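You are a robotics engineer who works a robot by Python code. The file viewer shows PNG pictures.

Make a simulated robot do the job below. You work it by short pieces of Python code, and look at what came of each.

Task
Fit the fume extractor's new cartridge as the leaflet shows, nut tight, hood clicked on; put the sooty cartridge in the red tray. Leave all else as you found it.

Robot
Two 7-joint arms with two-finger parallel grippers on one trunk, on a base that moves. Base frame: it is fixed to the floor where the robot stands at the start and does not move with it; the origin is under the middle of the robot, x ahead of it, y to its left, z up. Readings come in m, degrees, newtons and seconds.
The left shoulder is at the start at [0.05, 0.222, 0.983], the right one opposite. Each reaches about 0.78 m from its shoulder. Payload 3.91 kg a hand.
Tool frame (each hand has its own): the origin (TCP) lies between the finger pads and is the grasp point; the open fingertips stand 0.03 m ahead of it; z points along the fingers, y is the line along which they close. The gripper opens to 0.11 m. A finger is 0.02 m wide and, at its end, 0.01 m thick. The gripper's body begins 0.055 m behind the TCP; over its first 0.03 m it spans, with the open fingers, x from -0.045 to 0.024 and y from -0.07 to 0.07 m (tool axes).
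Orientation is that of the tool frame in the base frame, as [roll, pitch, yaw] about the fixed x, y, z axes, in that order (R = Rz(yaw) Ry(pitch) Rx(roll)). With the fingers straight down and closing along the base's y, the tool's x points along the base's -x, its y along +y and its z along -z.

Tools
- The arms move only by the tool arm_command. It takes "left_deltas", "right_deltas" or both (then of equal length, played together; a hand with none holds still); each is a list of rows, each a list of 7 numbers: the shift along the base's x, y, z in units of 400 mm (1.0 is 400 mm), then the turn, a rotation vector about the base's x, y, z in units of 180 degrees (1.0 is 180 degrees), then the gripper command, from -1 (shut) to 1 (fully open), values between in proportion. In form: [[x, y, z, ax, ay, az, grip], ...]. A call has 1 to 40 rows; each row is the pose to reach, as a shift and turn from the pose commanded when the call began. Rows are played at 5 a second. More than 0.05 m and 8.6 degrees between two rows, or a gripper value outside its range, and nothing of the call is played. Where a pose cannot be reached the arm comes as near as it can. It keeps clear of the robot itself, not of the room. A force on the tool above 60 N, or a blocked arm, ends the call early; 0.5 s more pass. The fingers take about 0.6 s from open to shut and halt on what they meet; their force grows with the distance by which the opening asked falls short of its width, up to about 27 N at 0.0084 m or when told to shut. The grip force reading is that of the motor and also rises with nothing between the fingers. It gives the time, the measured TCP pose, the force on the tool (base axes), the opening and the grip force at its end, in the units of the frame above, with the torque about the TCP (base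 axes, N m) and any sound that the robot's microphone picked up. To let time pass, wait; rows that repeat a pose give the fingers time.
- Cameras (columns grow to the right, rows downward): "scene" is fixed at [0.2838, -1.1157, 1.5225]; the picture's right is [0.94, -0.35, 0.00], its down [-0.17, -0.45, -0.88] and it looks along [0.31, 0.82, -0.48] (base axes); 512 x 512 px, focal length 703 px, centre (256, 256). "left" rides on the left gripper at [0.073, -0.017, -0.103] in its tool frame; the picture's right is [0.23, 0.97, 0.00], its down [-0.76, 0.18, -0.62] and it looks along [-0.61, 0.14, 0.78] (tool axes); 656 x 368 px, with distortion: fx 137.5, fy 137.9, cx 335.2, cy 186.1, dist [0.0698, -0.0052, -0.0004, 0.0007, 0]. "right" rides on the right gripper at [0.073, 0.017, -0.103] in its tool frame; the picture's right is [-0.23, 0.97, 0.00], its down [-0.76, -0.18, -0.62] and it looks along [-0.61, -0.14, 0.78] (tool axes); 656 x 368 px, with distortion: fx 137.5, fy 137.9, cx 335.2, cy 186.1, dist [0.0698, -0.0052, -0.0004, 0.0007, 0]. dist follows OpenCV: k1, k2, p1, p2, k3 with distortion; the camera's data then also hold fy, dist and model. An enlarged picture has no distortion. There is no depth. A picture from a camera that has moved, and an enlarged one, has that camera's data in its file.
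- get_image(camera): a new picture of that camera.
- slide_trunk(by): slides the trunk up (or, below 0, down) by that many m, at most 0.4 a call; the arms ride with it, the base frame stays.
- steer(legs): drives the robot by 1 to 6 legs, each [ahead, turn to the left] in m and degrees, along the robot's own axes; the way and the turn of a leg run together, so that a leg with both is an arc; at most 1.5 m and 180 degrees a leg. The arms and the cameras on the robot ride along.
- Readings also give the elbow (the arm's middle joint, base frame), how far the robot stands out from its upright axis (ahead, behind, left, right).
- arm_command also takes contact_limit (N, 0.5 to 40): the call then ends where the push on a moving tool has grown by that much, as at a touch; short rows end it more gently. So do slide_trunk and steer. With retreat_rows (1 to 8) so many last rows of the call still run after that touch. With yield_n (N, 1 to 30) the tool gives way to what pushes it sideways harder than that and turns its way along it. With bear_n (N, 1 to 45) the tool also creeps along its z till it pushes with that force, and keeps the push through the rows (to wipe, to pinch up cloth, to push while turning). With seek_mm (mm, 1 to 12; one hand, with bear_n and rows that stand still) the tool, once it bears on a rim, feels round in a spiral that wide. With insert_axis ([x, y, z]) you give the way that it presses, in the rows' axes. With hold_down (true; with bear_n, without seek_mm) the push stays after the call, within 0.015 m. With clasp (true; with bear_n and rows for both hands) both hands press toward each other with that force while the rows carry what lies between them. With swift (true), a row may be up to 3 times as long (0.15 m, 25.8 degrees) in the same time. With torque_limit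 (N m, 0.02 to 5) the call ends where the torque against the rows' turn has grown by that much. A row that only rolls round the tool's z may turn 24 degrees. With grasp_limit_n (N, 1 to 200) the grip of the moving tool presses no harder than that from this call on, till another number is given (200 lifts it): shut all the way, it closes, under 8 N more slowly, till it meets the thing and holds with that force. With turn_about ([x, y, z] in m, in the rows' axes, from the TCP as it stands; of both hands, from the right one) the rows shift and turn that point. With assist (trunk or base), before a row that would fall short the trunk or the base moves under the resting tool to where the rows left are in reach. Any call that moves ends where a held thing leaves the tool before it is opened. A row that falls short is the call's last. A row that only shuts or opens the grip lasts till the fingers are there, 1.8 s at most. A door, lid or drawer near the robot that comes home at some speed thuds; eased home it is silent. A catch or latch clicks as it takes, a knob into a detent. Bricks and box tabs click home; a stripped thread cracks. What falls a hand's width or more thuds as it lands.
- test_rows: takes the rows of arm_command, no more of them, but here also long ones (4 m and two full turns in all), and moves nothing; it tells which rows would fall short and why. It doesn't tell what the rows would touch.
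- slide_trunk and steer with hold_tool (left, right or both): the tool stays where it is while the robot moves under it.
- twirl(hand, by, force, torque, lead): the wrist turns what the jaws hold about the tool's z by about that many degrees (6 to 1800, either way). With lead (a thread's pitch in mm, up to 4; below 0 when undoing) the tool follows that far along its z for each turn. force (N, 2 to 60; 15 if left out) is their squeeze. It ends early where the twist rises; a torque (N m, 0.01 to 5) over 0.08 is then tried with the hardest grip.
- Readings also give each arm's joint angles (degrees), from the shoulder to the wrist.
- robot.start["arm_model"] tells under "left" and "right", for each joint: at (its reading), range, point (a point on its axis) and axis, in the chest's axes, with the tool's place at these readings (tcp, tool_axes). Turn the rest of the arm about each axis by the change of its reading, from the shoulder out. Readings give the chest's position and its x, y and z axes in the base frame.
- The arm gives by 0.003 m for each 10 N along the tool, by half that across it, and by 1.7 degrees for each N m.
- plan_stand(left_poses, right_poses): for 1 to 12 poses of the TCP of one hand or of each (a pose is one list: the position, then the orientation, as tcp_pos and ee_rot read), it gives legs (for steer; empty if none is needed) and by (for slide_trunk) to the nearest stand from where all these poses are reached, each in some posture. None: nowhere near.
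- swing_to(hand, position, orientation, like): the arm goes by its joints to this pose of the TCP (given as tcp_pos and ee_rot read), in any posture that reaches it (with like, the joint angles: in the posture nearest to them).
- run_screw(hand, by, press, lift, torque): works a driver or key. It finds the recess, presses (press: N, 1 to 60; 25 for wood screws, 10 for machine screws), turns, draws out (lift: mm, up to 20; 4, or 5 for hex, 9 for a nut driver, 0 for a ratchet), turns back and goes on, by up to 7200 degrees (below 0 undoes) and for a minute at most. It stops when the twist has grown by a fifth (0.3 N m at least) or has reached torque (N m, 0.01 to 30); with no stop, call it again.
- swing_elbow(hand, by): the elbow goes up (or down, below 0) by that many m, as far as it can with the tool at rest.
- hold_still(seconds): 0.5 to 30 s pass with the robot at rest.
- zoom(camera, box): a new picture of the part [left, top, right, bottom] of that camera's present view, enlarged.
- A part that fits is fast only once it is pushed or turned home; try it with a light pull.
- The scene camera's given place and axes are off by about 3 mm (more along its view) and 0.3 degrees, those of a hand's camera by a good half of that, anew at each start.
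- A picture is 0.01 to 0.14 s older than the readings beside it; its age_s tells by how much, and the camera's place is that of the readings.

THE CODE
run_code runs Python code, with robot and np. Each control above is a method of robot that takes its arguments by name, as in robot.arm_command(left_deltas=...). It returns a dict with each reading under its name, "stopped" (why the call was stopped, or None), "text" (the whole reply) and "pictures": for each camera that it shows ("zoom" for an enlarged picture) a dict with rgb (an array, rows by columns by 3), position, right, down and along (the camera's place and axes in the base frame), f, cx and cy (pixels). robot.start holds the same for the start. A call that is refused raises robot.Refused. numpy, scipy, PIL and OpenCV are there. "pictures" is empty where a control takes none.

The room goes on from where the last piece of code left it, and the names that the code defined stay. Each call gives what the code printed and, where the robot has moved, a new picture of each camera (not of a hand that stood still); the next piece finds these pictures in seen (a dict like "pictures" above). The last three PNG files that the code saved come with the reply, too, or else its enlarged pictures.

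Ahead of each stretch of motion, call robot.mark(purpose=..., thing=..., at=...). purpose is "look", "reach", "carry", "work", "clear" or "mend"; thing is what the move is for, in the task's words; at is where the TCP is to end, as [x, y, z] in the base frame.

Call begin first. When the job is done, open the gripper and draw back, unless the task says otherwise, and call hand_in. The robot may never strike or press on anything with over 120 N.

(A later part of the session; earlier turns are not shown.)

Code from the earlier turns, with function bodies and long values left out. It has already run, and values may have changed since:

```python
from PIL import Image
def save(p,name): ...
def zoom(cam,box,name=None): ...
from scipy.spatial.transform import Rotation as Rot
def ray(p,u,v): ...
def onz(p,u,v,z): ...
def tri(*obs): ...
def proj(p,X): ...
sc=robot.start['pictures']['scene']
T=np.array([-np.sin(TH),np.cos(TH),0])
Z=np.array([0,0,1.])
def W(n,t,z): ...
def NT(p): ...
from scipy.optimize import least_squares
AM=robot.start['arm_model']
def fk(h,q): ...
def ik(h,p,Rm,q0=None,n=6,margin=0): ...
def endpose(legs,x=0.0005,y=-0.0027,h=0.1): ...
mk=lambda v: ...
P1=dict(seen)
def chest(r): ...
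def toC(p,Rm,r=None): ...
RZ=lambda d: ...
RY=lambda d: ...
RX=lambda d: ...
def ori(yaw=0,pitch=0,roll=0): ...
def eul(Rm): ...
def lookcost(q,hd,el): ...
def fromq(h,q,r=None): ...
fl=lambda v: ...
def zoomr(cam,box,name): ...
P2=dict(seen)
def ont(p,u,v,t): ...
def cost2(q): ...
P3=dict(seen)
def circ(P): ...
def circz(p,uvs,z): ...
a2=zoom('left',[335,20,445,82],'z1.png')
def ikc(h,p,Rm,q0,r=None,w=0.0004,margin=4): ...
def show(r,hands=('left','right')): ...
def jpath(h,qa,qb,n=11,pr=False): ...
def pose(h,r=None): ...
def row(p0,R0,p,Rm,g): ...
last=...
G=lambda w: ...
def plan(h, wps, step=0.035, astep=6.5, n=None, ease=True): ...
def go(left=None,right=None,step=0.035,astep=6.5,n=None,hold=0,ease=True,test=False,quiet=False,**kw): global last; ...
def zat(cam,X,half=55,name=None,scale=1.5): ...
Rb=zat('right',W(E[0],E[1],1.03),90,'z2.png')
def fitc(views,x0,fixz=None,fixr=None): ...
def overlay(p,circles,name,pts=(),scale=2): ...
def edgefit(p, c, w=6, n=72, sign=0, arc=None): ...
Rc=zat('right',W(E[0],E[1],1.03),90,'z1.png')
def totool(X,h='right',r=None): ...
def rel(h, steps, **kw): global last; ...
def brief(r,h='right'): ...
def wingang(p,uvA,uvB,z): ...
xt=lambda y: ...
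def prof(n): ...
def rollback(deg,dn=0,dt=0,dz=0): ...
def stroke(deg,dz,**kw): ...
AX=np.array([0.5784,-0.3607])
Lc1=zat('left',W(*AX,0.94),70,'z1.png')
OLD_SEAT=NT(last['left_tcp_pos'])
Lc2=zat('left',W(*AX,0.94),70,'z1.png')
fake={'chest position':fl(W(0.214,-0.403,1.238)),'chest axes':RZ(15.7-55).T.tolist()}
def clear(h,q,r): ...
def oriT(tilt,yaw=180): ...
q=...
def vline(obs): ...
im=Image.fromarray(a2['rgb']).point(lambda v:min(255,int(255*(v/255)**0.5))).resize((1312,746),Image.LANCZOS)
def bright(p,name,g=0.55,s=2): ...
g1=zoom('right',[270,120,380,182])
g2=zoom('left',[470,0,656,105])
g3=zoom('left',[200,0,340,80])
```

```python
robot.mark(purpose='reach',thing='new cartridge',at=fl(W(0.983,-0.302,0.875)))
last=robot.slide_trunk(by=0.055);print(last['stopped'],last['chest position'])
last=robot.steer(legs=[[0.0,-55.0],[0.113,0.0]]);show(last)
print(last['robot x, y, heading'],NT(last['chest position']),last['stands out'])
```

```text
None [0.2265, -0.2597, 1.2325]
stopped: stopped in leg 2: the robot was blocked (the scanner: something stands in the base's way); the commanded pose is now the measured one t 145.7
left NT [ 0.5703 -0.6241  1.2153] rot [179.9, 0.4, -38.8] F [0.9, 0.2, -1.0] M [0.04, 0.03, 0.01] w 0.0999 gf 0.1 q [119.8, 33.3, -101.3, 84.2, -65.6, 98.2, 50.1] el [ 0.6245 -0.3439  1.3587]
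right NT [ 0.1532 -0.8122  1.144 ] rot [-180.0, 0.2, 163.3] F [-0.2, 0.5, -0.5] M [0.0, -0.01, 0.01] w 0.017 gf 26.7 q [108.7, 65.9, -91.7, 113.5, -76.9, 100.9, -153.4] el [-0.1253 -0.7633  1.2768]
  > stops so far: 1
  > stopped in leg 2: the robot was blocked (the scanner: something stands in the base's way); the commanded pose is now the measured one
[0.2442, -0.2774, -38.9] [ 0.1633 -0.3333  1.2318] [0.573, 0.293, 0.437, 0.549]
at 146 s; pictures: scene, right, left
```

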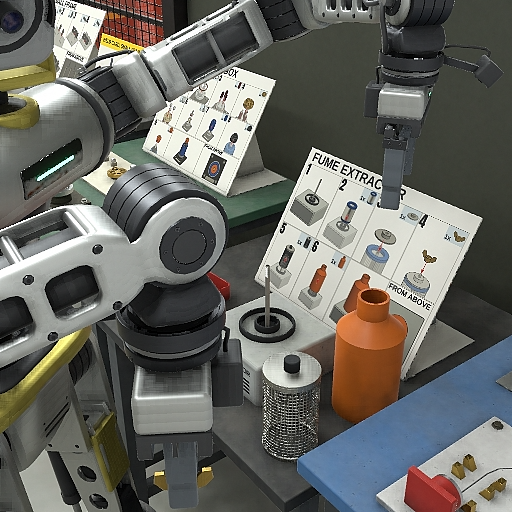

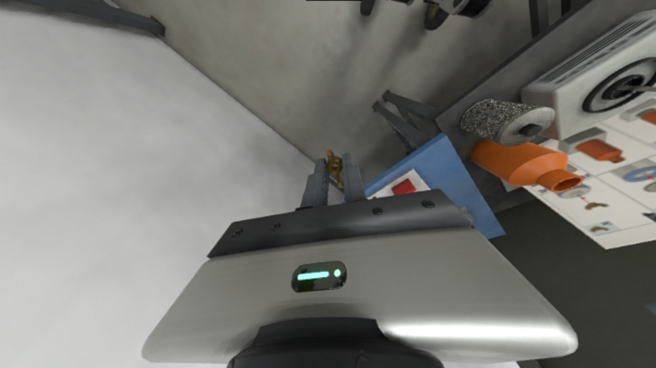

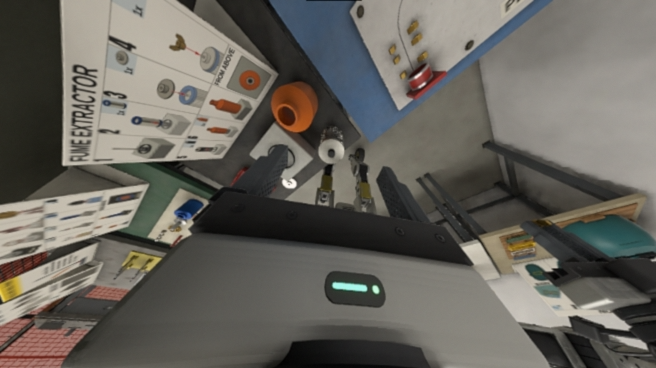

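```python
rx,ry,rh=last['robot x, y, heading']
for n_ in (0.983,1.05,1.15,1.3):
    for hand in ('left',):
        o=robot.plan_stand(**{hand+'_poses':[fl(W(n_,-0.302,0.872))+eul(oriT(7)),fl(W(n_,-0.302,1.12))+eul(oriT(7))]})
        if o.get('legs') is None: print(n_,o['text']);continue
        e=endpose(o['legs'],rx,ry,rh);print(n_,o['legs'],o['by'],NT([e[0],e[1],0]),e[2]-15.7)
a=zoom('scene',[0,300,212,512],'z1.png')
b=zoom('right',[330,0,560,130],'z2.png')
c=zoom('left',[270,130,430,220],'z3.png')
```

```text
0.983 [[0.0, -90.0], [-0.075, 0.0], [0.0, 60.0]] -0.1 [ 0.2212 -0.2897  0.    ] -84.60000000000001
1.05 [[0.0, 36.3], [1.3951, 0.0], [0.0, 53.7]] 0.0 [ 1.4846 -0.7712  0.    ] 35.400000000000006
1.15 [[0.0, 36.3], [1.3951, 0.0], [0.0, 23.7]] 0.0 [ 1.4846 -0.7712  0.    ] 5.400000000000002
1.3 [[0.0, 36.3], [1.3951, 0.0], [0.0, -6.3]] -0.1 [ 1.4846 -0.7712  0.    ] -24.599999999999994
at 146 s; pictures: scene, z1.png, z2.png, z3.png
```

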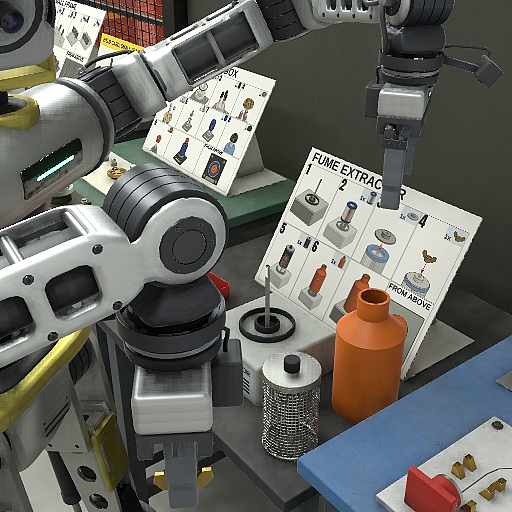

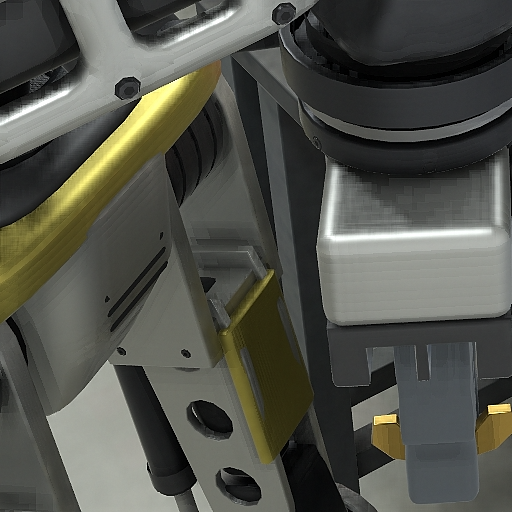

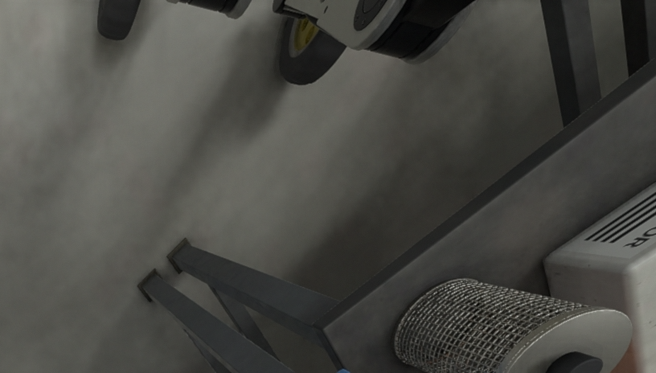

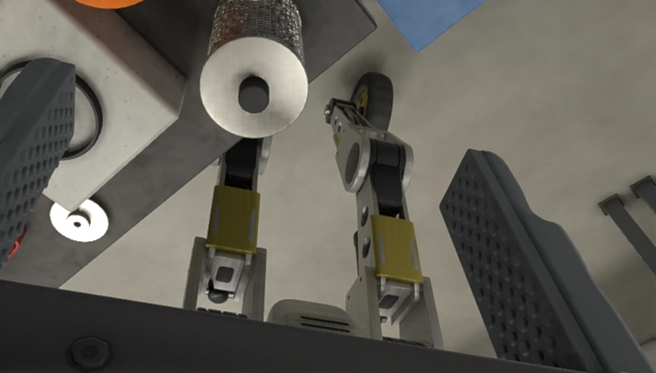

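```python
cC,cA=chest(last)
def rob(X): return cA.T@(np.array(X)-[cC[0],cC[1],0])
print('left wheel',[rob(onz(b,*uv,z)) for uv,z in [((305,84),0.1),((280,68),0.1),((330,68),0.1),((305,84),0.05)]])
print('right wheel',[rob(onz(b,*uv,z)) for uv,z in [((115,39),0.1)]],[rob(onz(c,*uv,0.1)) for uv in [(375,72),(392,90),(360,85)]])
print('table leg foot',[NT(onz(b,*uv,0)) for uv in [(186,238),(167,258),(180,273)]],[NT(onz(b,*uv,0)) for uv in [(156,268),(138,285)]])
print('edge',[NT(onz(b,*uv,0.763)) for uv in [(322,328),(640,92)]],[NT(onz(c,*uv,0.763)) for uv in [(378,27),(90,265)]])
for nc,tc,hd in [(0.163,-0.333,-77),(0.18,-0.30,-90),(0.19,-0.30,-90),(0.20,-0.30,-90),(0.21,-0.30,-90)]:
    fake={'chest position':fl(W(nc,tc,1.232)),'chest axes':RZ(15.7+hd).T.tolist()}
    out=[]
    for tl in (4,7,10,13,16):
        tcp=W(0.983-0.02*np.sin(np.radians(tl)),-0.302,0.876)
        q,e,el=ikc('left',tcp,oriT(tl),[75,90,-125,40,-60,50,20],fake)
        out.append((tl,e,float(q[3]),tuple(float(x) for x in clear('left',q,fake))))
    print(nc,hd,out)
```

```text
left wheel [array([0.0854, 0.1947, 0.1   ]), array([0.0734, 0.1375, 0.1   ]), array([0.059 , 0.2288, 0.1   ]), array([0.0756, 0.2162, 0.05  ])]
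right wheel [array([ 0.0861, -0.1742,  0.1   ])] [array([ 0.0835, -0.1687,  0.1   ]), array([ 0.0516, -0.2208,  0.1   ]), array([ 0.0467, -0.1462,  0.1   ])]
table leg foot [array([ 0.4486, -0.5633,  0.    ]), array([ 0.4507, -0.6192,  0.    ]), array([ 0.5017, -0.6146,  0.    ])] [array([ 0.4492, -0.6509,  0.    ]), array([ 0.4477, -0.7053,  0.    ])]
edge [array([ 0.4071, -0.6254,  0.763 ]), array([ 0.4106, -0.3742,  0.763 ])] [array([ 0.4105, -0.6224,  0.763 ]), array([ 0.4018, -0.1649,  0.763 ])]
0.163 -77 [(4, 0.0112, 7.8, (0.052, 0.075)), (7, 0.0036, 7.8, (0.05, 0.075)), (10, 0.0, 23.2, (0.053, 0.07)), (13, 0.0, 33.7, (0.051, 0.06)), (16, 0.0, 40.9, (0.045, 0.049))]
0.18 -90 [(4, 0.0039, 7.8, (0.054, 0.084)), (7, 0.0, 22.8, (0.059, 0.08)), (10, 0.0, 33.7, (0.058, 0.07)), (13, 0.0, 41.1, (0.053, 0.059)), (16, 0.0, 46.9, (0.047, 0.049))]
0.19 -90 [(4, 0.0, 21.8, (0.063, 0.089)), (7, 0.0, 33.4, (0.064, 0.079)), (10, 0.0, 41.0, (0.061, 0.07)), (13, 0.0, 47.0, (0.055, 0.06)), (16, 0.0, 52.1, (0.046, 0.049))]
0.2 -90 [(4, 0.0, 32.8, (0.07, 0.089)), (7, 0.0, 40.7, (0.068, 0.08)), (10, 0.0, 47.0, (0.06, 0.07)), (13, 0.0, 52.2, (0.054, 0.06)), (16, 0.0, 56.8, (0.047, 0.049))]
0.21 -90 [(4, 0.0, 40.3, (0.075, 0.089)), (7, 0.0, 46.7, (0.067, 0.08)), (10, 0.0, 52.2, (0.062, 0.07)), (13, 0.0, 56.9, (0.055, 0.059)), (16, 0.0, 61.0, (0.048, 0.049))]
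at 146 s; pictures: none, as the robot has not moved
```

```python
last=robot.steer(legs=[[0.0,-20.0]],hold_tool='left');show(last)
print(last['robot x, y, heading'],NT(last['chest position']))
CP=np.array([0.983,-0.302])
def tcpfor(tl,z,c=None):
    c=CP if c is None else c
    return W(c[0]-0.02*np.sin(np.radians(tl)),c[1],z)
for tl in (9,11,13):
    wl=[(W(0.80,-0.45,1.19),oriT(5,155),None),(tcpfor(tl,1.11),oriT(tl),G(0.10)),(tcpfor(tl,0.98),None,None),(tcpfor(tl,0.876),None,None)]
    go(left=wl,test=True)
```

```text
stopped: None t 149.5
left NT [ 0.572  -0.6211  1.2154] rot [179.9, 0.4, -38.8] F [0.6, -0.4, 0.3] M [0.0, -0.02, 0.0] w 0.0999 gf 0.1 q [128.7, 63.9, -104.7, 104.1, -68.3, 105.7, 60.8] el [ 0.6751 -0.3651  1.3193]
right NT [-0.0078 -0.7806  1.1447] rot [-179.9, 0.3, 143.4] F [-0.6, 0.9, -0.6] M [-0.02, 0.02, -0.01] w 0.017 gf 27.1 q [108.1, 66.0, -91.0, 113.6, -77.0, 101.1, -153.1] el [-0.2573 -0.6403  1.274 ]
  > stops so far: 1
[0.2472, -0.2771, -58.9] [ 0.1634 -0.3334  1.2323]
29 rows: left hand would fall short: row 8, 9, 10, 11, 12, 13, 14, 15, 16, 17, 18, 19, 20, 21, 22, 23, 24, 25, 26, 27, 28, 29 (row 8: joint 1, 6 at its end (1 is at the shoulder); short by 0.009 m and 1.0 degrees; another posture of the arm reaches the last pose; with assist the robot looks for a place from which the rows are in reach)
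29 rows: left hand would fall short: row 8, 9, 10, 11, 12, 13, 14, 15, 16, 17, 18, 19, 20, 21, 22, 23, 24, 25, 26, 27, 28, 29 (row 8: joint 1, 6 at its end (1 is at the shoulder); short by 0.008 m and 1.0 degrees; another posture of the arm reaches the last pose; with assist the robot looks for a place from which the rows are in reach)
29 rows: left hand would fall short: row 8, 9, 10, 11, 12, 13, 14, 15, 16, 17, 18, 19, 20, 21, 22, 23, 24, 25, 26, 27, 28, 29 (row 8: joint 1, 6 at its end (1 is at the shoulder); short by 0.008 m and 1.0 degrees; another posture of the arm reaches the last pose; with assist the robot looks for a place from which the rows are in reach)
at 149 s; pictures: scene, right
```

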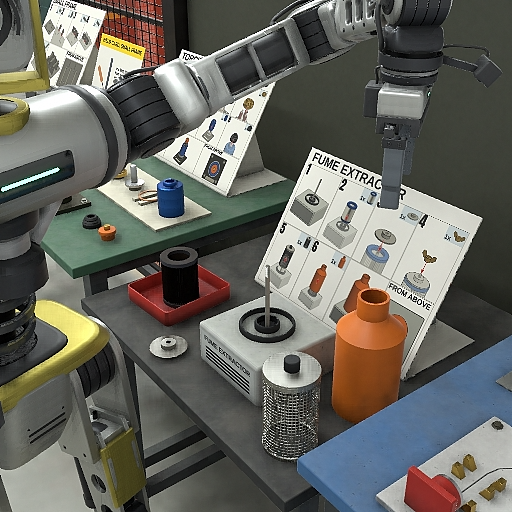

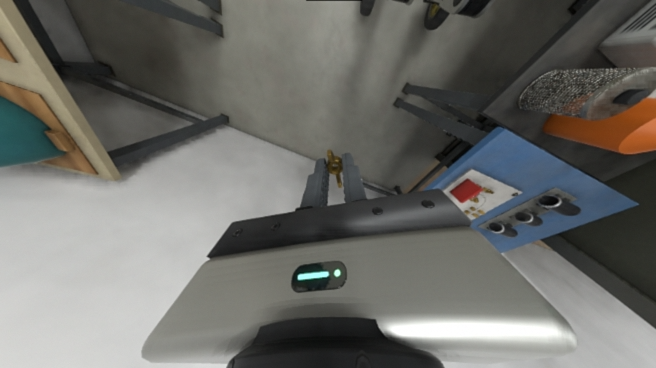

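```python
def tst(h,wps,**kw):
    rows=plan(h,wps,**kw);return len(rows),robot.test_rows(**{h+'_deltas':rows})['text'][:260]
tl=11
for nm,wl in dict(
 a=[(W(0.78,-0.52,1.13),oriT(8,150),None),(W(0.96,-0.42,1.10),oriT(14,172),None),(W(0.978,-0.35,1.0),oriT(12),None),(tcpfor(tl,0.93),oriT(tl),None),(tcpfor(tl,0.876),None,None)],
 b=[(W(0.75,-0.50,1.12),oriT(12,150),None),(W(0.95,-0.36,1.09),oriT(20,175),None),(W(0.98,-0.31,1.0),oriT(13),None),(tcpfor(tl,0.93),oriT(tl),None),(tcpfor(tl,0.876),None,None)],
 c=[(W(0.78,-0.47,1.13),oriT(8,150),None),(W(0.96,-0.32,1.09),oriT(12,175),None),(tcpfor(tl,0.93),oriT(tl),None),(tcpfor(tl,0.876),None,None)],
 d=[(W(0.80,-0.58,1.13),oriT(10,150),None),(W(0.95,-0.50,1.08),oriT(20,172),None),(W(0.978,-0.38,0.97),oriT(13),None),(tcpfor(tl,0.93),oriT(tl),None),(tcpfor(tl,0.876),None,None)]).items():
    print(nm,tst('left',wl))
```

```text
a (27, 'every row is in reach')
b (27, 'every row is in reach')
c (27, 'every row is in reach')
d (28, 'every row is in reach')
at 149 s; pictures: scene
```

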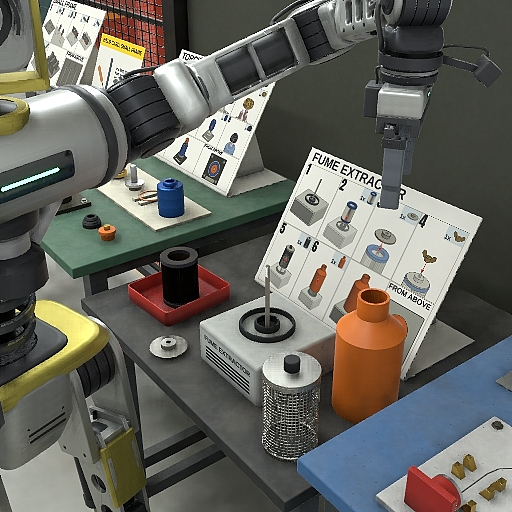

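```python
wl=[(W(0.78,-0.47,1.135),oriT(8,150),None),(W(0.95,-0.33,1.10),oriT(12,175),None),(tcpfor(11,1.0),oriT(11),G(0.10))]
print(tst('left',wl,step=0.03))
go(left=wl,step=0.03)
print(clear('left',last['left_joint angles'],last))
N1=zat('left',W(*CP,0.86),70,'z1.png')
Sx=zoom('scene',[330,60,512,242],'z2.png')
```

```text
(27, 'every row is in reach')
stopped: None t 155.2
left NT [ 0.9796 -0.3011  1.0009] rot [-179.9, -11.2, 15.6] F [0.0, -0.1, -0.3] M [-0.02, 0.01, -0.03] w 0.0999 gf 0.1 q [124.9, 101.2, -121.6, 46.8, -100.8, 77.4, 22.4] el [ 0.6681 -0.2169  1.1993]
  > left joints allow a turn about the tool's z of: [190.0, -150.0]
  > stops so far: 1
(np.float64(0.155), np.float64(0.089))
at 155 s; pictures: scene, left, z1.png, z2.png
```

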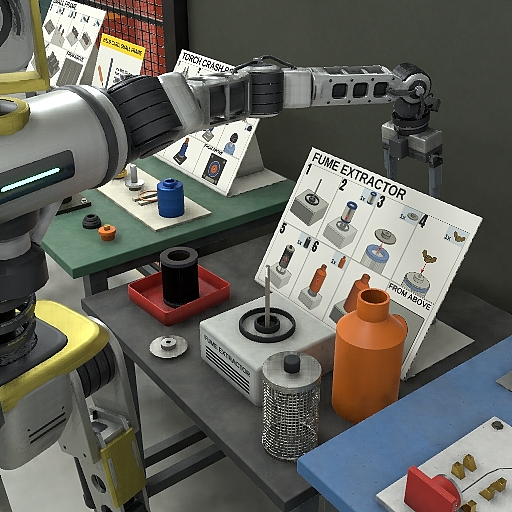

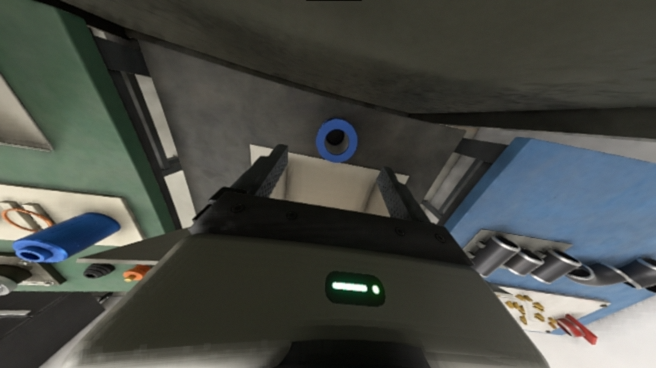

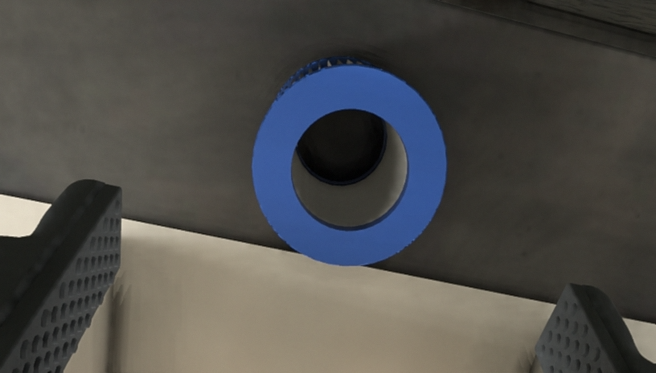

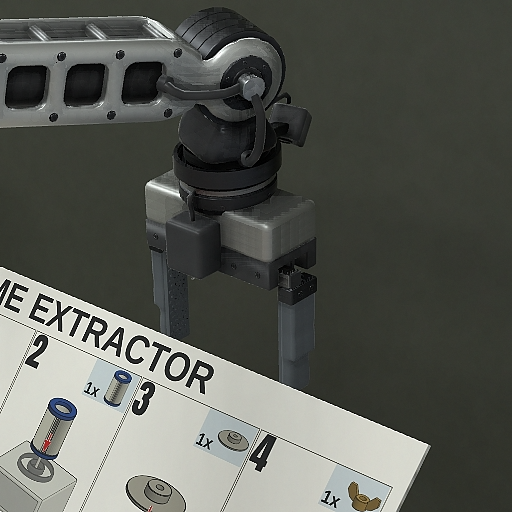

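```python
rim=[(350,66),(252,165),(446,165),(349,266),(281,95),(418,95),(280,236),(417,236)]
for z in (0.86,0.864,0.868): print(z,circz(N1,rim,z),circz(N1,[(u-5.9,v-9.4) for u,v in rim],z))
# same fit on the old cartridge as a check (true: 0.5784,-0.3607, top 0.940)
pts=[(330,39),(188,168),(472,168),(330,301),(230,78),(432,78),(230,262),(430,262)]
def raw_old(pts): 
    pp_,Rm=np.array(W(0.5788,-0.36,0.9944)),None
    return circz(Lc1,pts,0.940)
print('old',raw_old(pts),raw_old([(u-5.9,v-9.4) for u,v in pts]))
def selfmotion(p,Rm,q0):
    out=[];q=np.array(q0,float)
    for j3 in np.arange(-90,-148,-8):
        pc,Rc_=toC(p,Rm);rg=np.array(AM['left']['range'])
        def f(x):
            qq=np.r_[x[:2],j3,x[2:]];a,b,_=fk('left',qq);return np.r_[a-pc,0.2*Rot.from_matrix(b@Rc_.T).as_rotvec()]
        lo=np.delete(rg[:,0],2);hi=np.delete(rg[:,1],2)
        o=least_squares(f,np.clip(np.delete(q,2),lo+.1,hi-.1),bounds=(lo,hi),x_scale=30);q=np.r_[o.x[:2],j3,o.x[2:]]
        print(np.round(q),round(float(np.linalg.norm(o.fun)),4),NT(chest(last)[0]+chest(last)[1]@fk('left',q)[2][3]),[float(x) for x in clear('left',q,last)])
for z in (1.0,0.876):
    print(z);selfmotion(tcpfor(11,z),oriT(11),[100,95,-100,40,-90,60,20])
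```

```text
0.86 (array([ 0.9884, -0.31  ]), 0.0365) (array([ 0.9913, -0.307 ]), 0.0361)
0.864 (array([ 0.9891, -0.3096]), 0.0359) (array([ 0.9919, -0.3067]), 0.0356)
0.868 (array([ 0.9897, -0.3092]), 0.0354) (array([ 0.9925, -0.3064]), 0.035)
old (array([ 0.5776, -0.3616]), 0.0362) (array([ 0.5798, -0.3596]), 0.0357)
1.0
[ 71.  98. -90.  46. -79.  68.  22.] 0.0 [ 0.6713 -0.2198  1.2392] [0.162, 0.09]
[ 83.  98. -98.  46. -83.  70.  22.] 0.0 [ 0.6706 -0.2177  1.232 ] [0.161, 0.09]
[  96.   99. -106.   46.  -88.   72.   22.] 0.0 [ 0.6699 -0.2161  1.2239] [0.16, 0.09]
[ 109.   99. -114.   46.  -93.   74.   22.] 0.0 [ 0.6691 -0.215   1.2142] [0.158, 0.09]
[ 125.  101. -122.   46. -100.   77.   22.] 0.0 [ 0.6679 -0.2153  1.2007] [0.156, 0.09]
[ 151.  105. -130.   46. -117.   84.   20.] 0.0 [ 0.6658 -0.2227  1.1712] [0.149, 0.09]
[ 162.  104. -138.   41. -119.   85.   17.] 0.0063 [ 0.6706 -0.2371  1.1719] [0.149, 0.095]
[ 162.  100. -146.   37. -111.   83.   17.] 0.0105 [ 0.675  -0.2429  1.1862] [0.152, 0.099]
0.876
[ 38.  82. -90.  28. -46.  51.   9.] 0.0 [ 0.6819 -0.2779  1.1834] [0.052, 0.066]
[ 43.  82. -98.  28. -43.  51.   9.] 0.0 [ 0.6825 -0.28    1.185 ] [0.052, 0.066]
[  48.   82. -106.   28.  -39.   50.    8.] 0.0 [ 0.683  -0.2823  1.1865] [0.052, 0.066]
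[  53.   81. -114.   28.  -35.   50.    7.] 0.0 [ 0.6835 -0.2847  1.188 ] [0.053, 0.066]
[  58.   81. -122.   28.  -32.   50.    6.] 0.0 [ 0.6841 -0.2874  1.1894] [0.053, 0.066]
[  62.   81. -130.   28.  -27.   49.    5.] 0.0 [ 0.6846 -0.2903  1.1908] [0.053, 0.066]
[  66.   80. -138.   28.  -22.   49.    4.] 0.0 [ 0.6851 -0.2937  1.192 ] [0.053, 0.066]
[  70.   79. -146.   28.  -17.   48.    3.] 0.0 [ 0.6856 -0.2976  1.1932] [0.053, 0.066]
at 155 s; pictures: none, as the robot has not moved
```

```python
CP=np.array([0.9885,-0.3072])
last=robot.swing_elbow(hand='left',by=0.045);show(last,['left'])
wl=[(tcpfor(13,0.915),oriT(13),G(0.098))]
print(tst('left',wl+[(tcpfor(13,0.876),None,None)],step=0.015))
go(left=wl,step=0.02,contact_limit=6)
print(clear('left',last['left_joint angles'],last))
N2=zat('left',W(*CP,0.86),80,'z1.png')
Sx=zoom('scene',[350,100,470,220],'z2.png')
```

```text
stopped: None t 157.1
left NT [ 0.9785 -0.303   1.0001] rot [180.0, -11.2, 15.6] F [-0.2, -1.3, 0.8] M [0.02, -0.01, 0.01] w 0.0999 gf 0.1 q [75.0, 98.4, -92.6, 46.9, -80.7, 68.6, 22.5] el [ 0.671  -0.2157  1.2386]
  > stops so far: 1
(12, 'every row is in reach')
stopped: None t 160.9
left NT [ 0.9834 -0.3055  0.9161] rot [180.0, -12.8, 15.9] F [0.6, -0.3, -0.9] M [-0.01, -0.01, 0.02] w 0.099 gf 0.1 q [65.1, 89.4, -109.6, 38.6, -56.6, 51.5, 16.7] el [ 0.6804 -0.2568  1.2175]
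  > left joints allow a turn about the tool's z of: [190.0, -150.0]
  > stops so far: 1
(np.float64(0.085), np.float64(0.073))
at 161 s; pictures: scene, left, z1.png, z2.png
```

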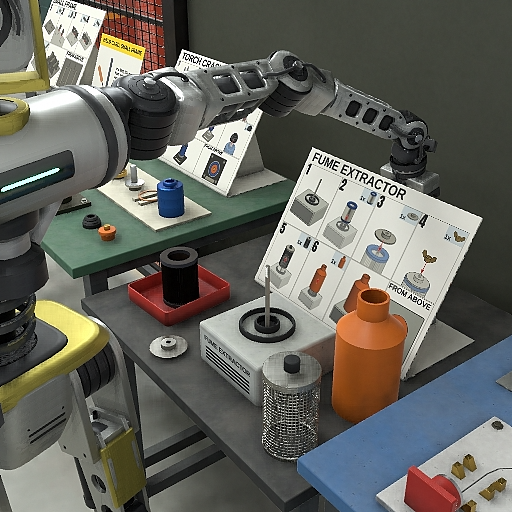

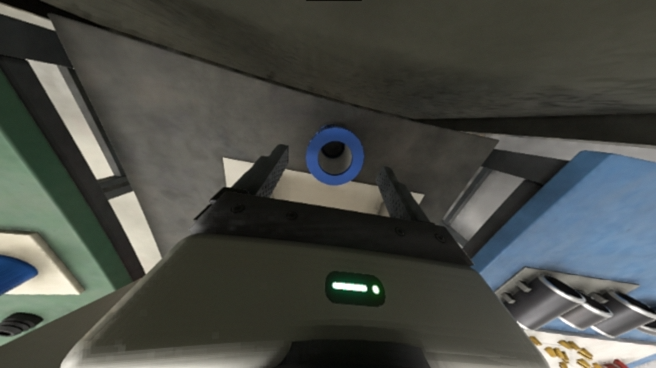

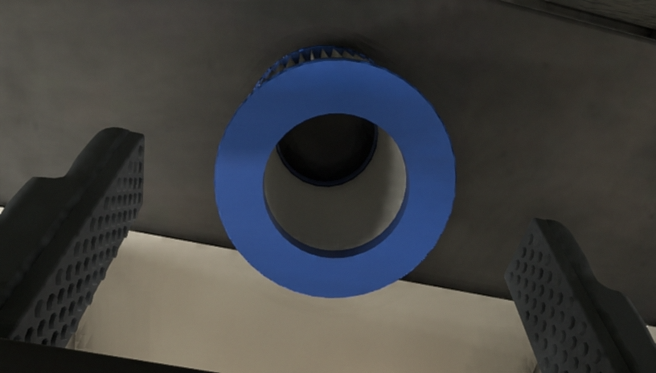

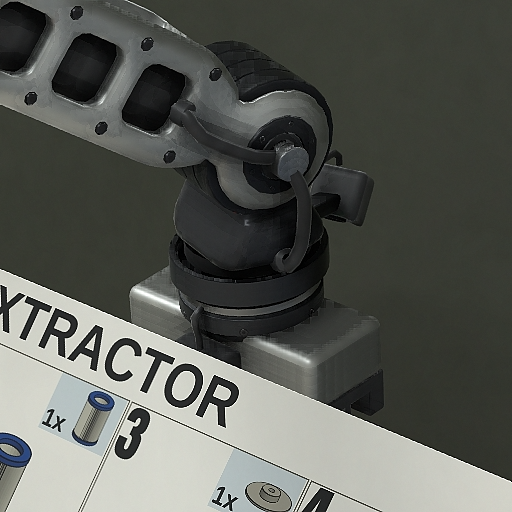

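```python
rim=[(336,60),(215,180),(456,180),(335,297),(251,95),(421,95),(250,263),(421,263)]
for z in (0.86,0.864,0.868): print(z,circz(N2,rim,z),circz(N2,[(u-3.5,v-5) for u,v in rim],z))
cc_,_=circz(N2,[(u-3.5,v-5) for u,v in rim],0.863)
CP=np.array([min(cc_[0],0.9895),cc_[1]]);print(CP)
wl=[(tcpfor(13,0.8745),oriT(13),G(0.094))]
print(tst('left',wl,step=0.012))
go(left=wl,step=0.012,contact_limit=4)
print(clear('left',last['left_joint angles'],last))
N3=zat('left',W(*CP,0.86),80,'z1.png')
Sx=zoom('scene',[350,100,470,220],'z2.png')
```

```text
0.86 (array([ 0.9872, -0.3102]), 0.0369) (array([ 0.9885, -0.3088]), 0.0366)
0.864 (array([ 0.9882, -0.3098]), 0.036) (array([ 0.9894, -0.3084]), 0.0358)
0.868 (array([ 0.9892, -0.3093]), 0.0352) (array([ 0.9904, -0.308 ]), 0.035)
[ 0.9892 -0.3085]
(6, 'every row is in reach')
stopped: None t 163.1
left NT [ 0.9863 -0.3105  0.873 ] rot [-180.0, -12.7, 16.0] F [-0.1, -0.8, -0.2] M [-0.02, 0.02, 0.04] w 0.0943 gf 0.1 q [51.7, 80.1, -112.1, 26.8, -36.5, 48.4, 8.2] el [ 0.6819 -0.2911  1.1852]
  > left joints allow a turn about the tool's z of: [180.0, -170.0]
  > stops so far: 1
(np.float64(0.049), np.float64(0.066))
at 163 s; pictures: scene, left, z1.png, z2.png
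```

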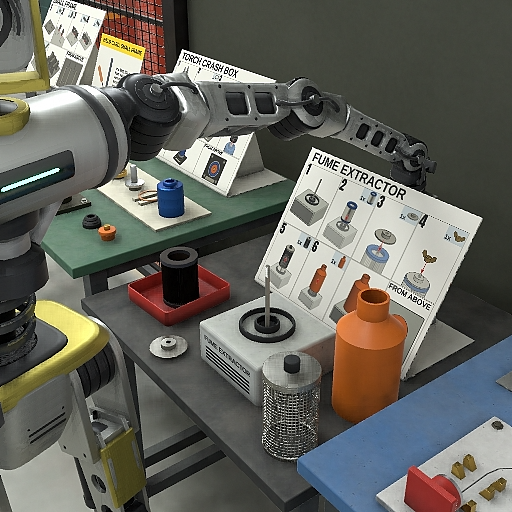

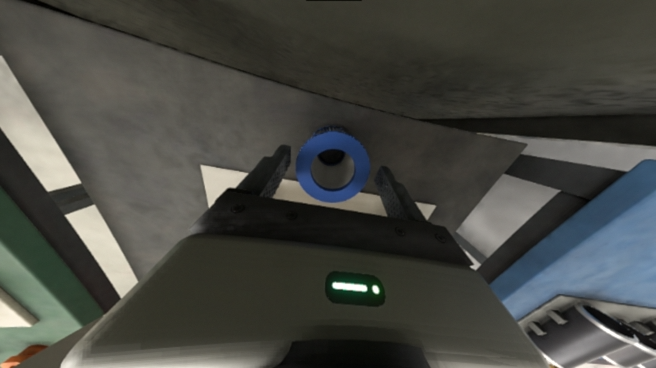

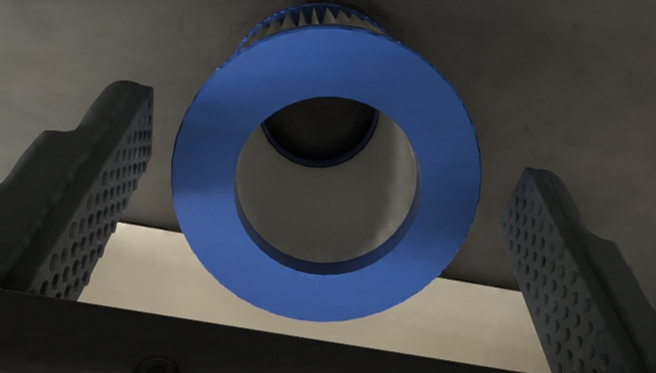

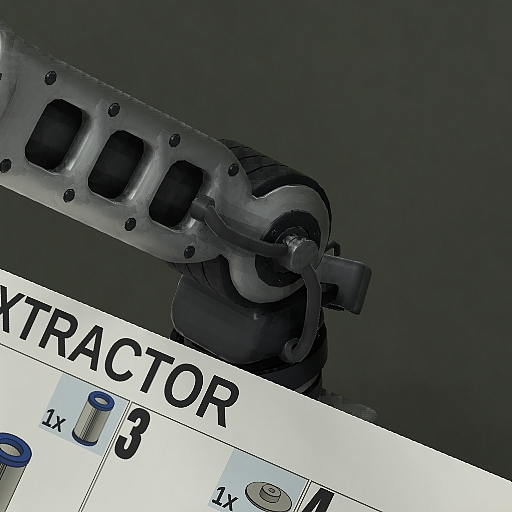

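```python
r=rel('left',[(0,0,0,0,-1)]*2);show(r,['left'])
NEW_PICK=pose('left')
N4=zat('left',W(*CP,0.86),80,'z1.png')
assert 0.068<r['left_grip_width']<0.077
robot.mark(purpose='carry',thing='new cartridge',at=fl(W(*AX,0.95)))
wl=[(W(0.984,-0.312,0.93),None,-1),(W(0.982,-0.335,1.03),None,-1)]
print(tst('left',wl,step=0.025))
for nm,ext in dict(a=[(W(0.975,-0.38,1.12),None,-1),(W(0.95,-0.41,1.175),None,-1),(W(0.80,-0.45,1.18),None,-1),(W(0.62,-0.45,1.15),None,-1)],
                   b=[(W(0.975,-0.35,1.12),None,-1),(W(0.95,-0.36,1.175),None,-1),(W(0.80,-0.38,1.18),None,-1),(W(0.65,-0.40,1.15),None,-1)],
                   c=[(W(0.975,-0.42,1.12),None,-1),(W(0.95,-0.47,1.175),None,-1),(W(0.80,-0.52,1.18),None,-1),(W(0.62,-0.55,1.15),None,-1)]).items():
    print(nm,tst('left',wl+ext,step=0.03))
```

```text
stopped: None t 163.8
left NT [ 0.9864 -0.3101  0.8729] rot [179.9, -12.9, 15.5] F [0.1, 0.1, -0.4] M [0.01, -0.01, -0.03] w 0.073 gf 26.9 q [51.8, 80.2, -112.1, 27.2, -36.9, 48.1, 8.3] el [ 0.6804 -0.2889  1.188 ]
  > left joints allow a turn about the tool's z of: [180.0, -170.0]
  > stops so far: 1
(9, 'every row is in reach')
a (29, 'every row is in reach')
b (27, 'every row is in reach')
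c (31, 'every row is in reach')
at 164 s; pictures: scene, left, z1.png
```

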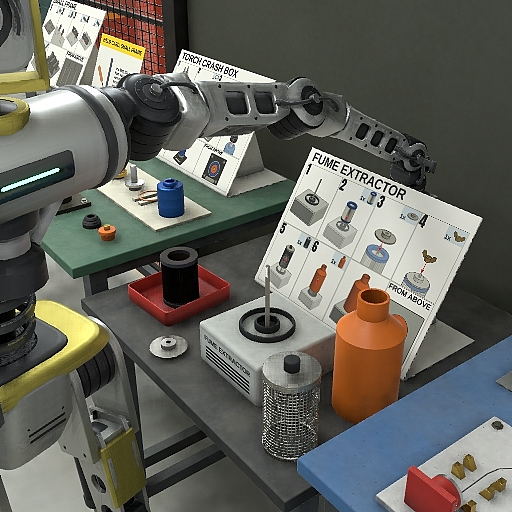

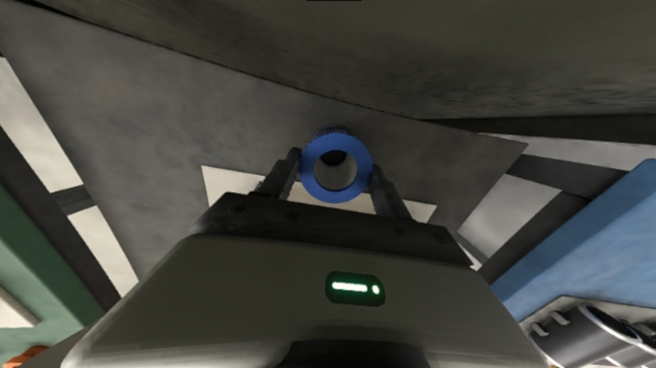

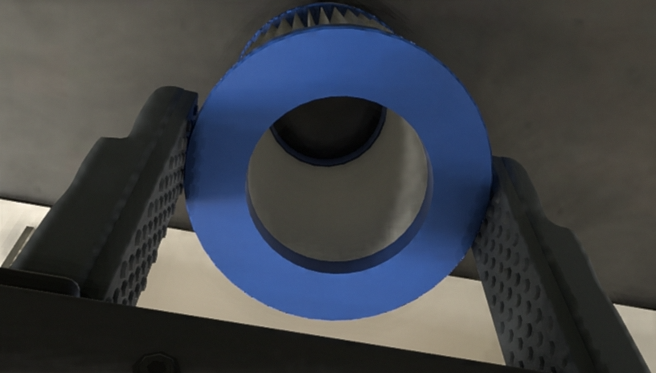

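```python
wl=[(W(0.985,-0.311,0.92),None,-1),(W(0.982,-0.33,1.03),None,-1),(W(0.975,-0.35,1.12),None,-1),(W(0.952,-0.36,1.178),None,-1),(W(0.82,-0.37,1.188),None,-1),(W(0.66,-0.38,1.14),None,-1)]
print(tst('left',wl,step=0.024))
go(left=wl,step=0.024)
N5=zat('left',np.array(last['left_tcp_pos'])-0.01*Z,80,'z1.png')
Sx=zoom('scene',[220,90,400,270],'z2.png')
```

```text
(34, 'every row is in reach')
stopped: None t 171.0
left NT [ 0.6587 -0.379   1.1403] rot [-180.0, -12.9, 15.5] F [0.4, -0.6, -1.1] M [-0.01, 0.0, 0.01] w 0.073 gf 27.1 q [71.4, 130.3, -56.7, 137.3, -80.9, 92.6, 84.6] el [ 0.5741 -0.0929  1.3014]
  > left joints allow a turn about the tool's z of: [250.0, -90.0]
  > stops so far: 1
at 171 s; pictures: scene, left, z1.png, z2.png
```

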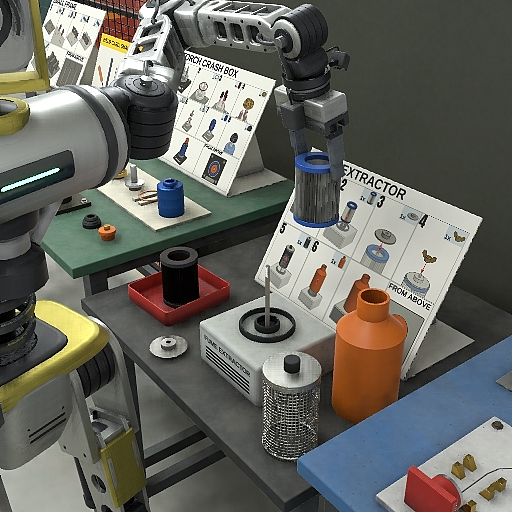

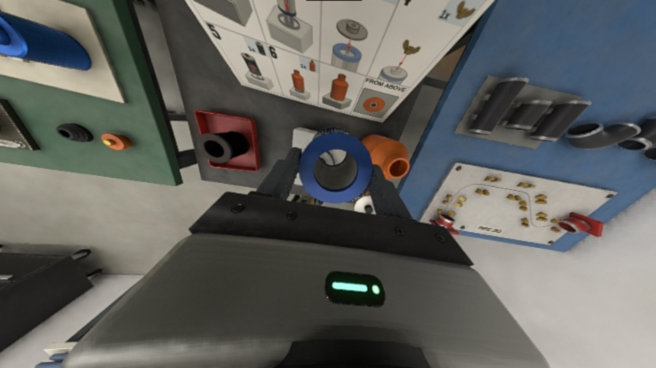

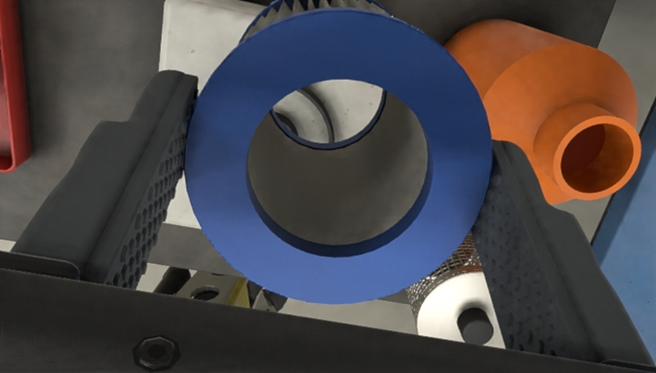

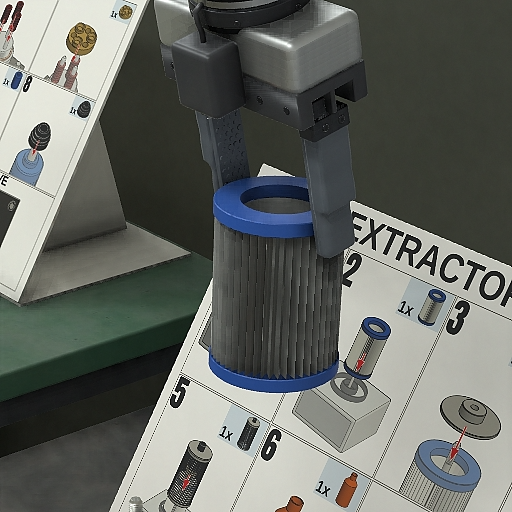

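```python
last=robot.steer(legs=[[-0.033,35.0],[0.0,39.6]],hold_tool='left');show(last)
print(last['robot x, y, heading'],NT(last['chest position']))
N6=zat('left',np.array(last['left_tcp_pos'])-0.01*Z,80,'z1.png')
```

```text
stopped: None t 182.4
left NT [ 0.6589 -0.3778  1.1407] rot [179.9, -13.0, 15.7] F [0.3, -0.2, -1.0] M [0.0, 0.03, 0.0] w 0.073 gf 27.0 q [89.9, -6.9, -69.8, 61.4, -112.2, 102.0, 63.1] el [ 0.488  -0.1332  1.2416]
right NT [ 0.5332 -0.5893  1.1462] rot [-179.9, 0.2, -141.8] F [0.2, 0.7, -0.2] M [-0.02, 0.03, 0.0] w 0.017 gf 27.1 q [106.3, 65.9, -89.3, 113.6, -77.7, 101.4, -152.8] el [ 0.3342 -0.7905  1.2727]
  > stops so far: 1
[0.2268, -0.257, 16.3] [ 0.1459 -0.3064  1.2345]
at 182 s; pictures: scene, right, z1.png
```

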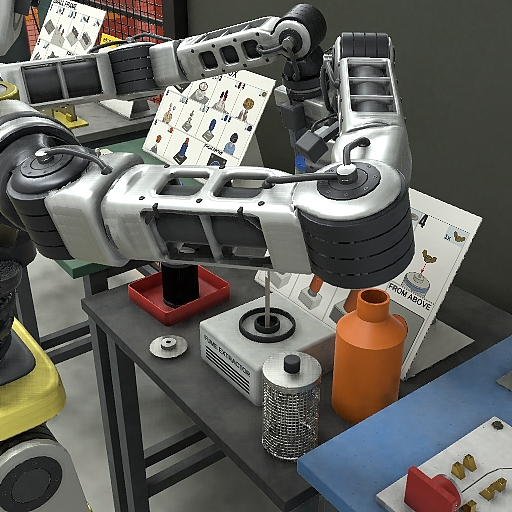

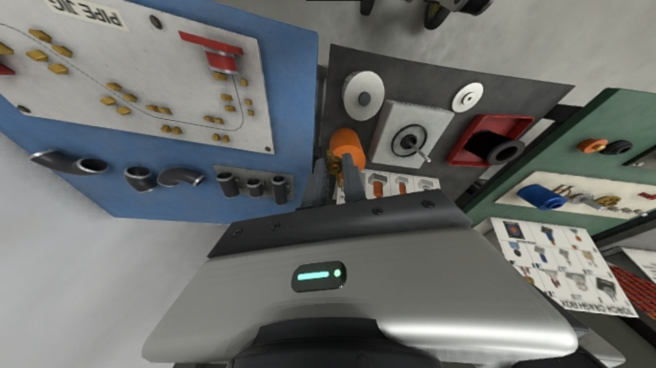

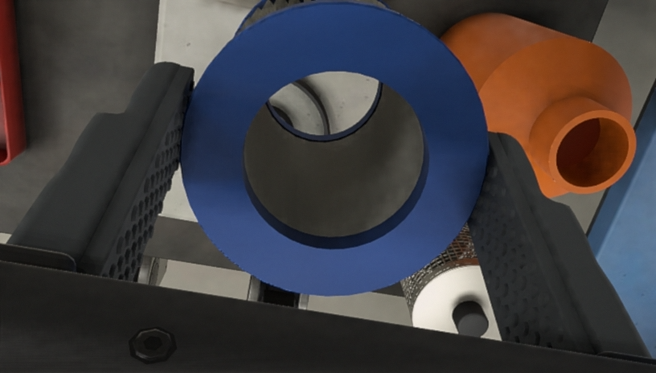

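```python
def camfix(p,h):
    # the same picture with the camera placed in the tool frame
    q=dict(p);sg=1 if h=='right' else -1
    m=robot.start['pictures'][h];p0,R0=pose(h,robot.start)
    Rc0=np.array([m['right'],m['down'],m['along']]).T
    return q
def fit3(p,uvs,r,c0,n0):
    def f(x):
        c=x[:3];n=n0
        out=[]
        for u,v in uvs:
            o,d=ray(p,u,v);X=o+d*((c-o)@n)/(d@n);out.append(np.linalg.norm(X-c)-r)
        return out
    o=least_squares(f,c0,x_scale=0.01);return o.x,float(np.sqrt(np.mean(o.fun**2)))
old_in=[(333,91),(220,186),(447,186),(333,278),(253,119),(413,119),(253,251),(413,251)]
old_out=[(333,15),(146,168),(522,168),(333,323),(201,58),(466,58),(200,278),(466,278)]
oi=edgefit(Lc2,np.array([0.5775,-0.3615,0.940,0.0218]),8)
print('old inner',fitc([(Lc2,oi)],[0.578,-0.36,0.94,0.0218],fixr=0.0222),'outer',fitc([(Lc2,old_out)],[0.578,-0.36,0.94,0.036],fixr=0.0368),'TCP',OLD_SEAT)
tc=NT(last['left_tcp_pos'])
new_out=[(335,4),(181,148),(487,148),(333,296),(226,46),(443,46),(225,252),(442,252)]
cn,e=fitc([(N6,new_out)],[tc[0],tc[1],tc[2]-0.01,0.036],fixr=0.0368);print('new outer',cn,e,cn[:3]-tc)
ni=edgefit(N6,np.array([cn[0],cn[1],cn[2],0.0222]),6);ci,e=fitc([(N6,ni)],cn,fixr=0.0222);print('new inner',ci,e,ci[:3]-tc)
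bb=[(267,100),(283,127),(325,141),(366,126),(381,88)]
print('bottom bore',fitc([(N6,bb)],[cn[0],cn[1],cn[2]-0.1,0.0222],fixz=cn[2]-0.1))
overlay(N6,[cn,ci,(cn[0],cn[1],cn[2]-0.1,0.0222),(cn[0],cn[1],cn[2]-0.1,0.0368)],'z1.png')
```

```text
old inner (array([ 0.5776, -0.3617,  0.941 ,  0.0222]), 0.00058) outer (array([ 0.5768, -0.3624,  0.9408,  0.0368]), 0.00015) TCP [ 0.578  -0.3605  0.9429]
new outer [ 0.6624 -0.379   1.1263  0.0368] 0.00022 [ 0.0035 -0.0012 -0.0144]
new inner [ 0.6629 -0.3786  1.1279  0.0222] 0.00036 [ 0.0041 -0.0008 -0.0128]
bottom bore (array([ 0.6599, -0.3803,  1.0263,  0.0234]), 0.00043)
at 182 s; pictures: z1.png
```

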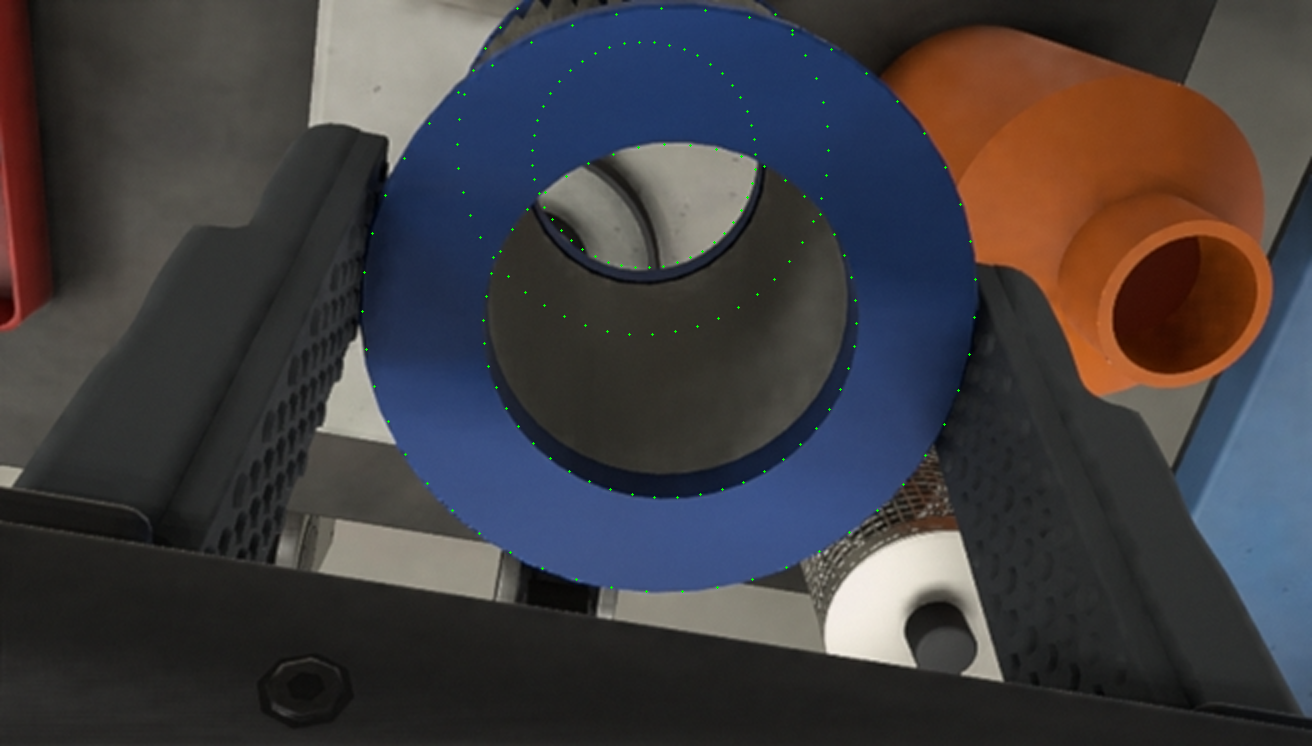

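```python
NC=np.array([AX[0]-0.0046,AX[1]])
robot.mark(purpose='carry',thing='new cartridge',at=fl(W(*NC,0.954)))
wl=[(W(0.60,-0.365,1.125),None,-1),(W(*NC,1.09),oriT(13),-1),(W(*NC,1.04),None,-1),(W(*NC,0.977),oriT(13),-1)]
print(tst('left',wl,step=0.022))
go(left=wl,step=0.022)
N7=zat('left',np.array(last['left_tcp_pos'])-0.01*Z,80,'z1.png')
Sb=zoom('scene',[224,270,310,356],'z2.png')
Rb2=zat('right',W(*AX,0.86),55,'z3.png')
```

```text
(14, 'every row is in reach')
stopped: None t 185.6
left NT [ 0.5746 -0.3612  0.9768] rot [179.9, -13.0, 15.8] F [0.1, -0.5, -1.6] M [0.0, -0.01, 0.04] w 0.073 gf 26.8 q [74.6, 4.4, -87.6, 89.3, -118.3, 89.4, 83.8] el [ 0.4805 -0.0767  1.1619]
  > left joints allow a turn about the tool's z of: [260.0, -110.0]
  > stops so far: 1
at 186 s; pictures: scene, left, z1.png, z2.png, z3.png
```

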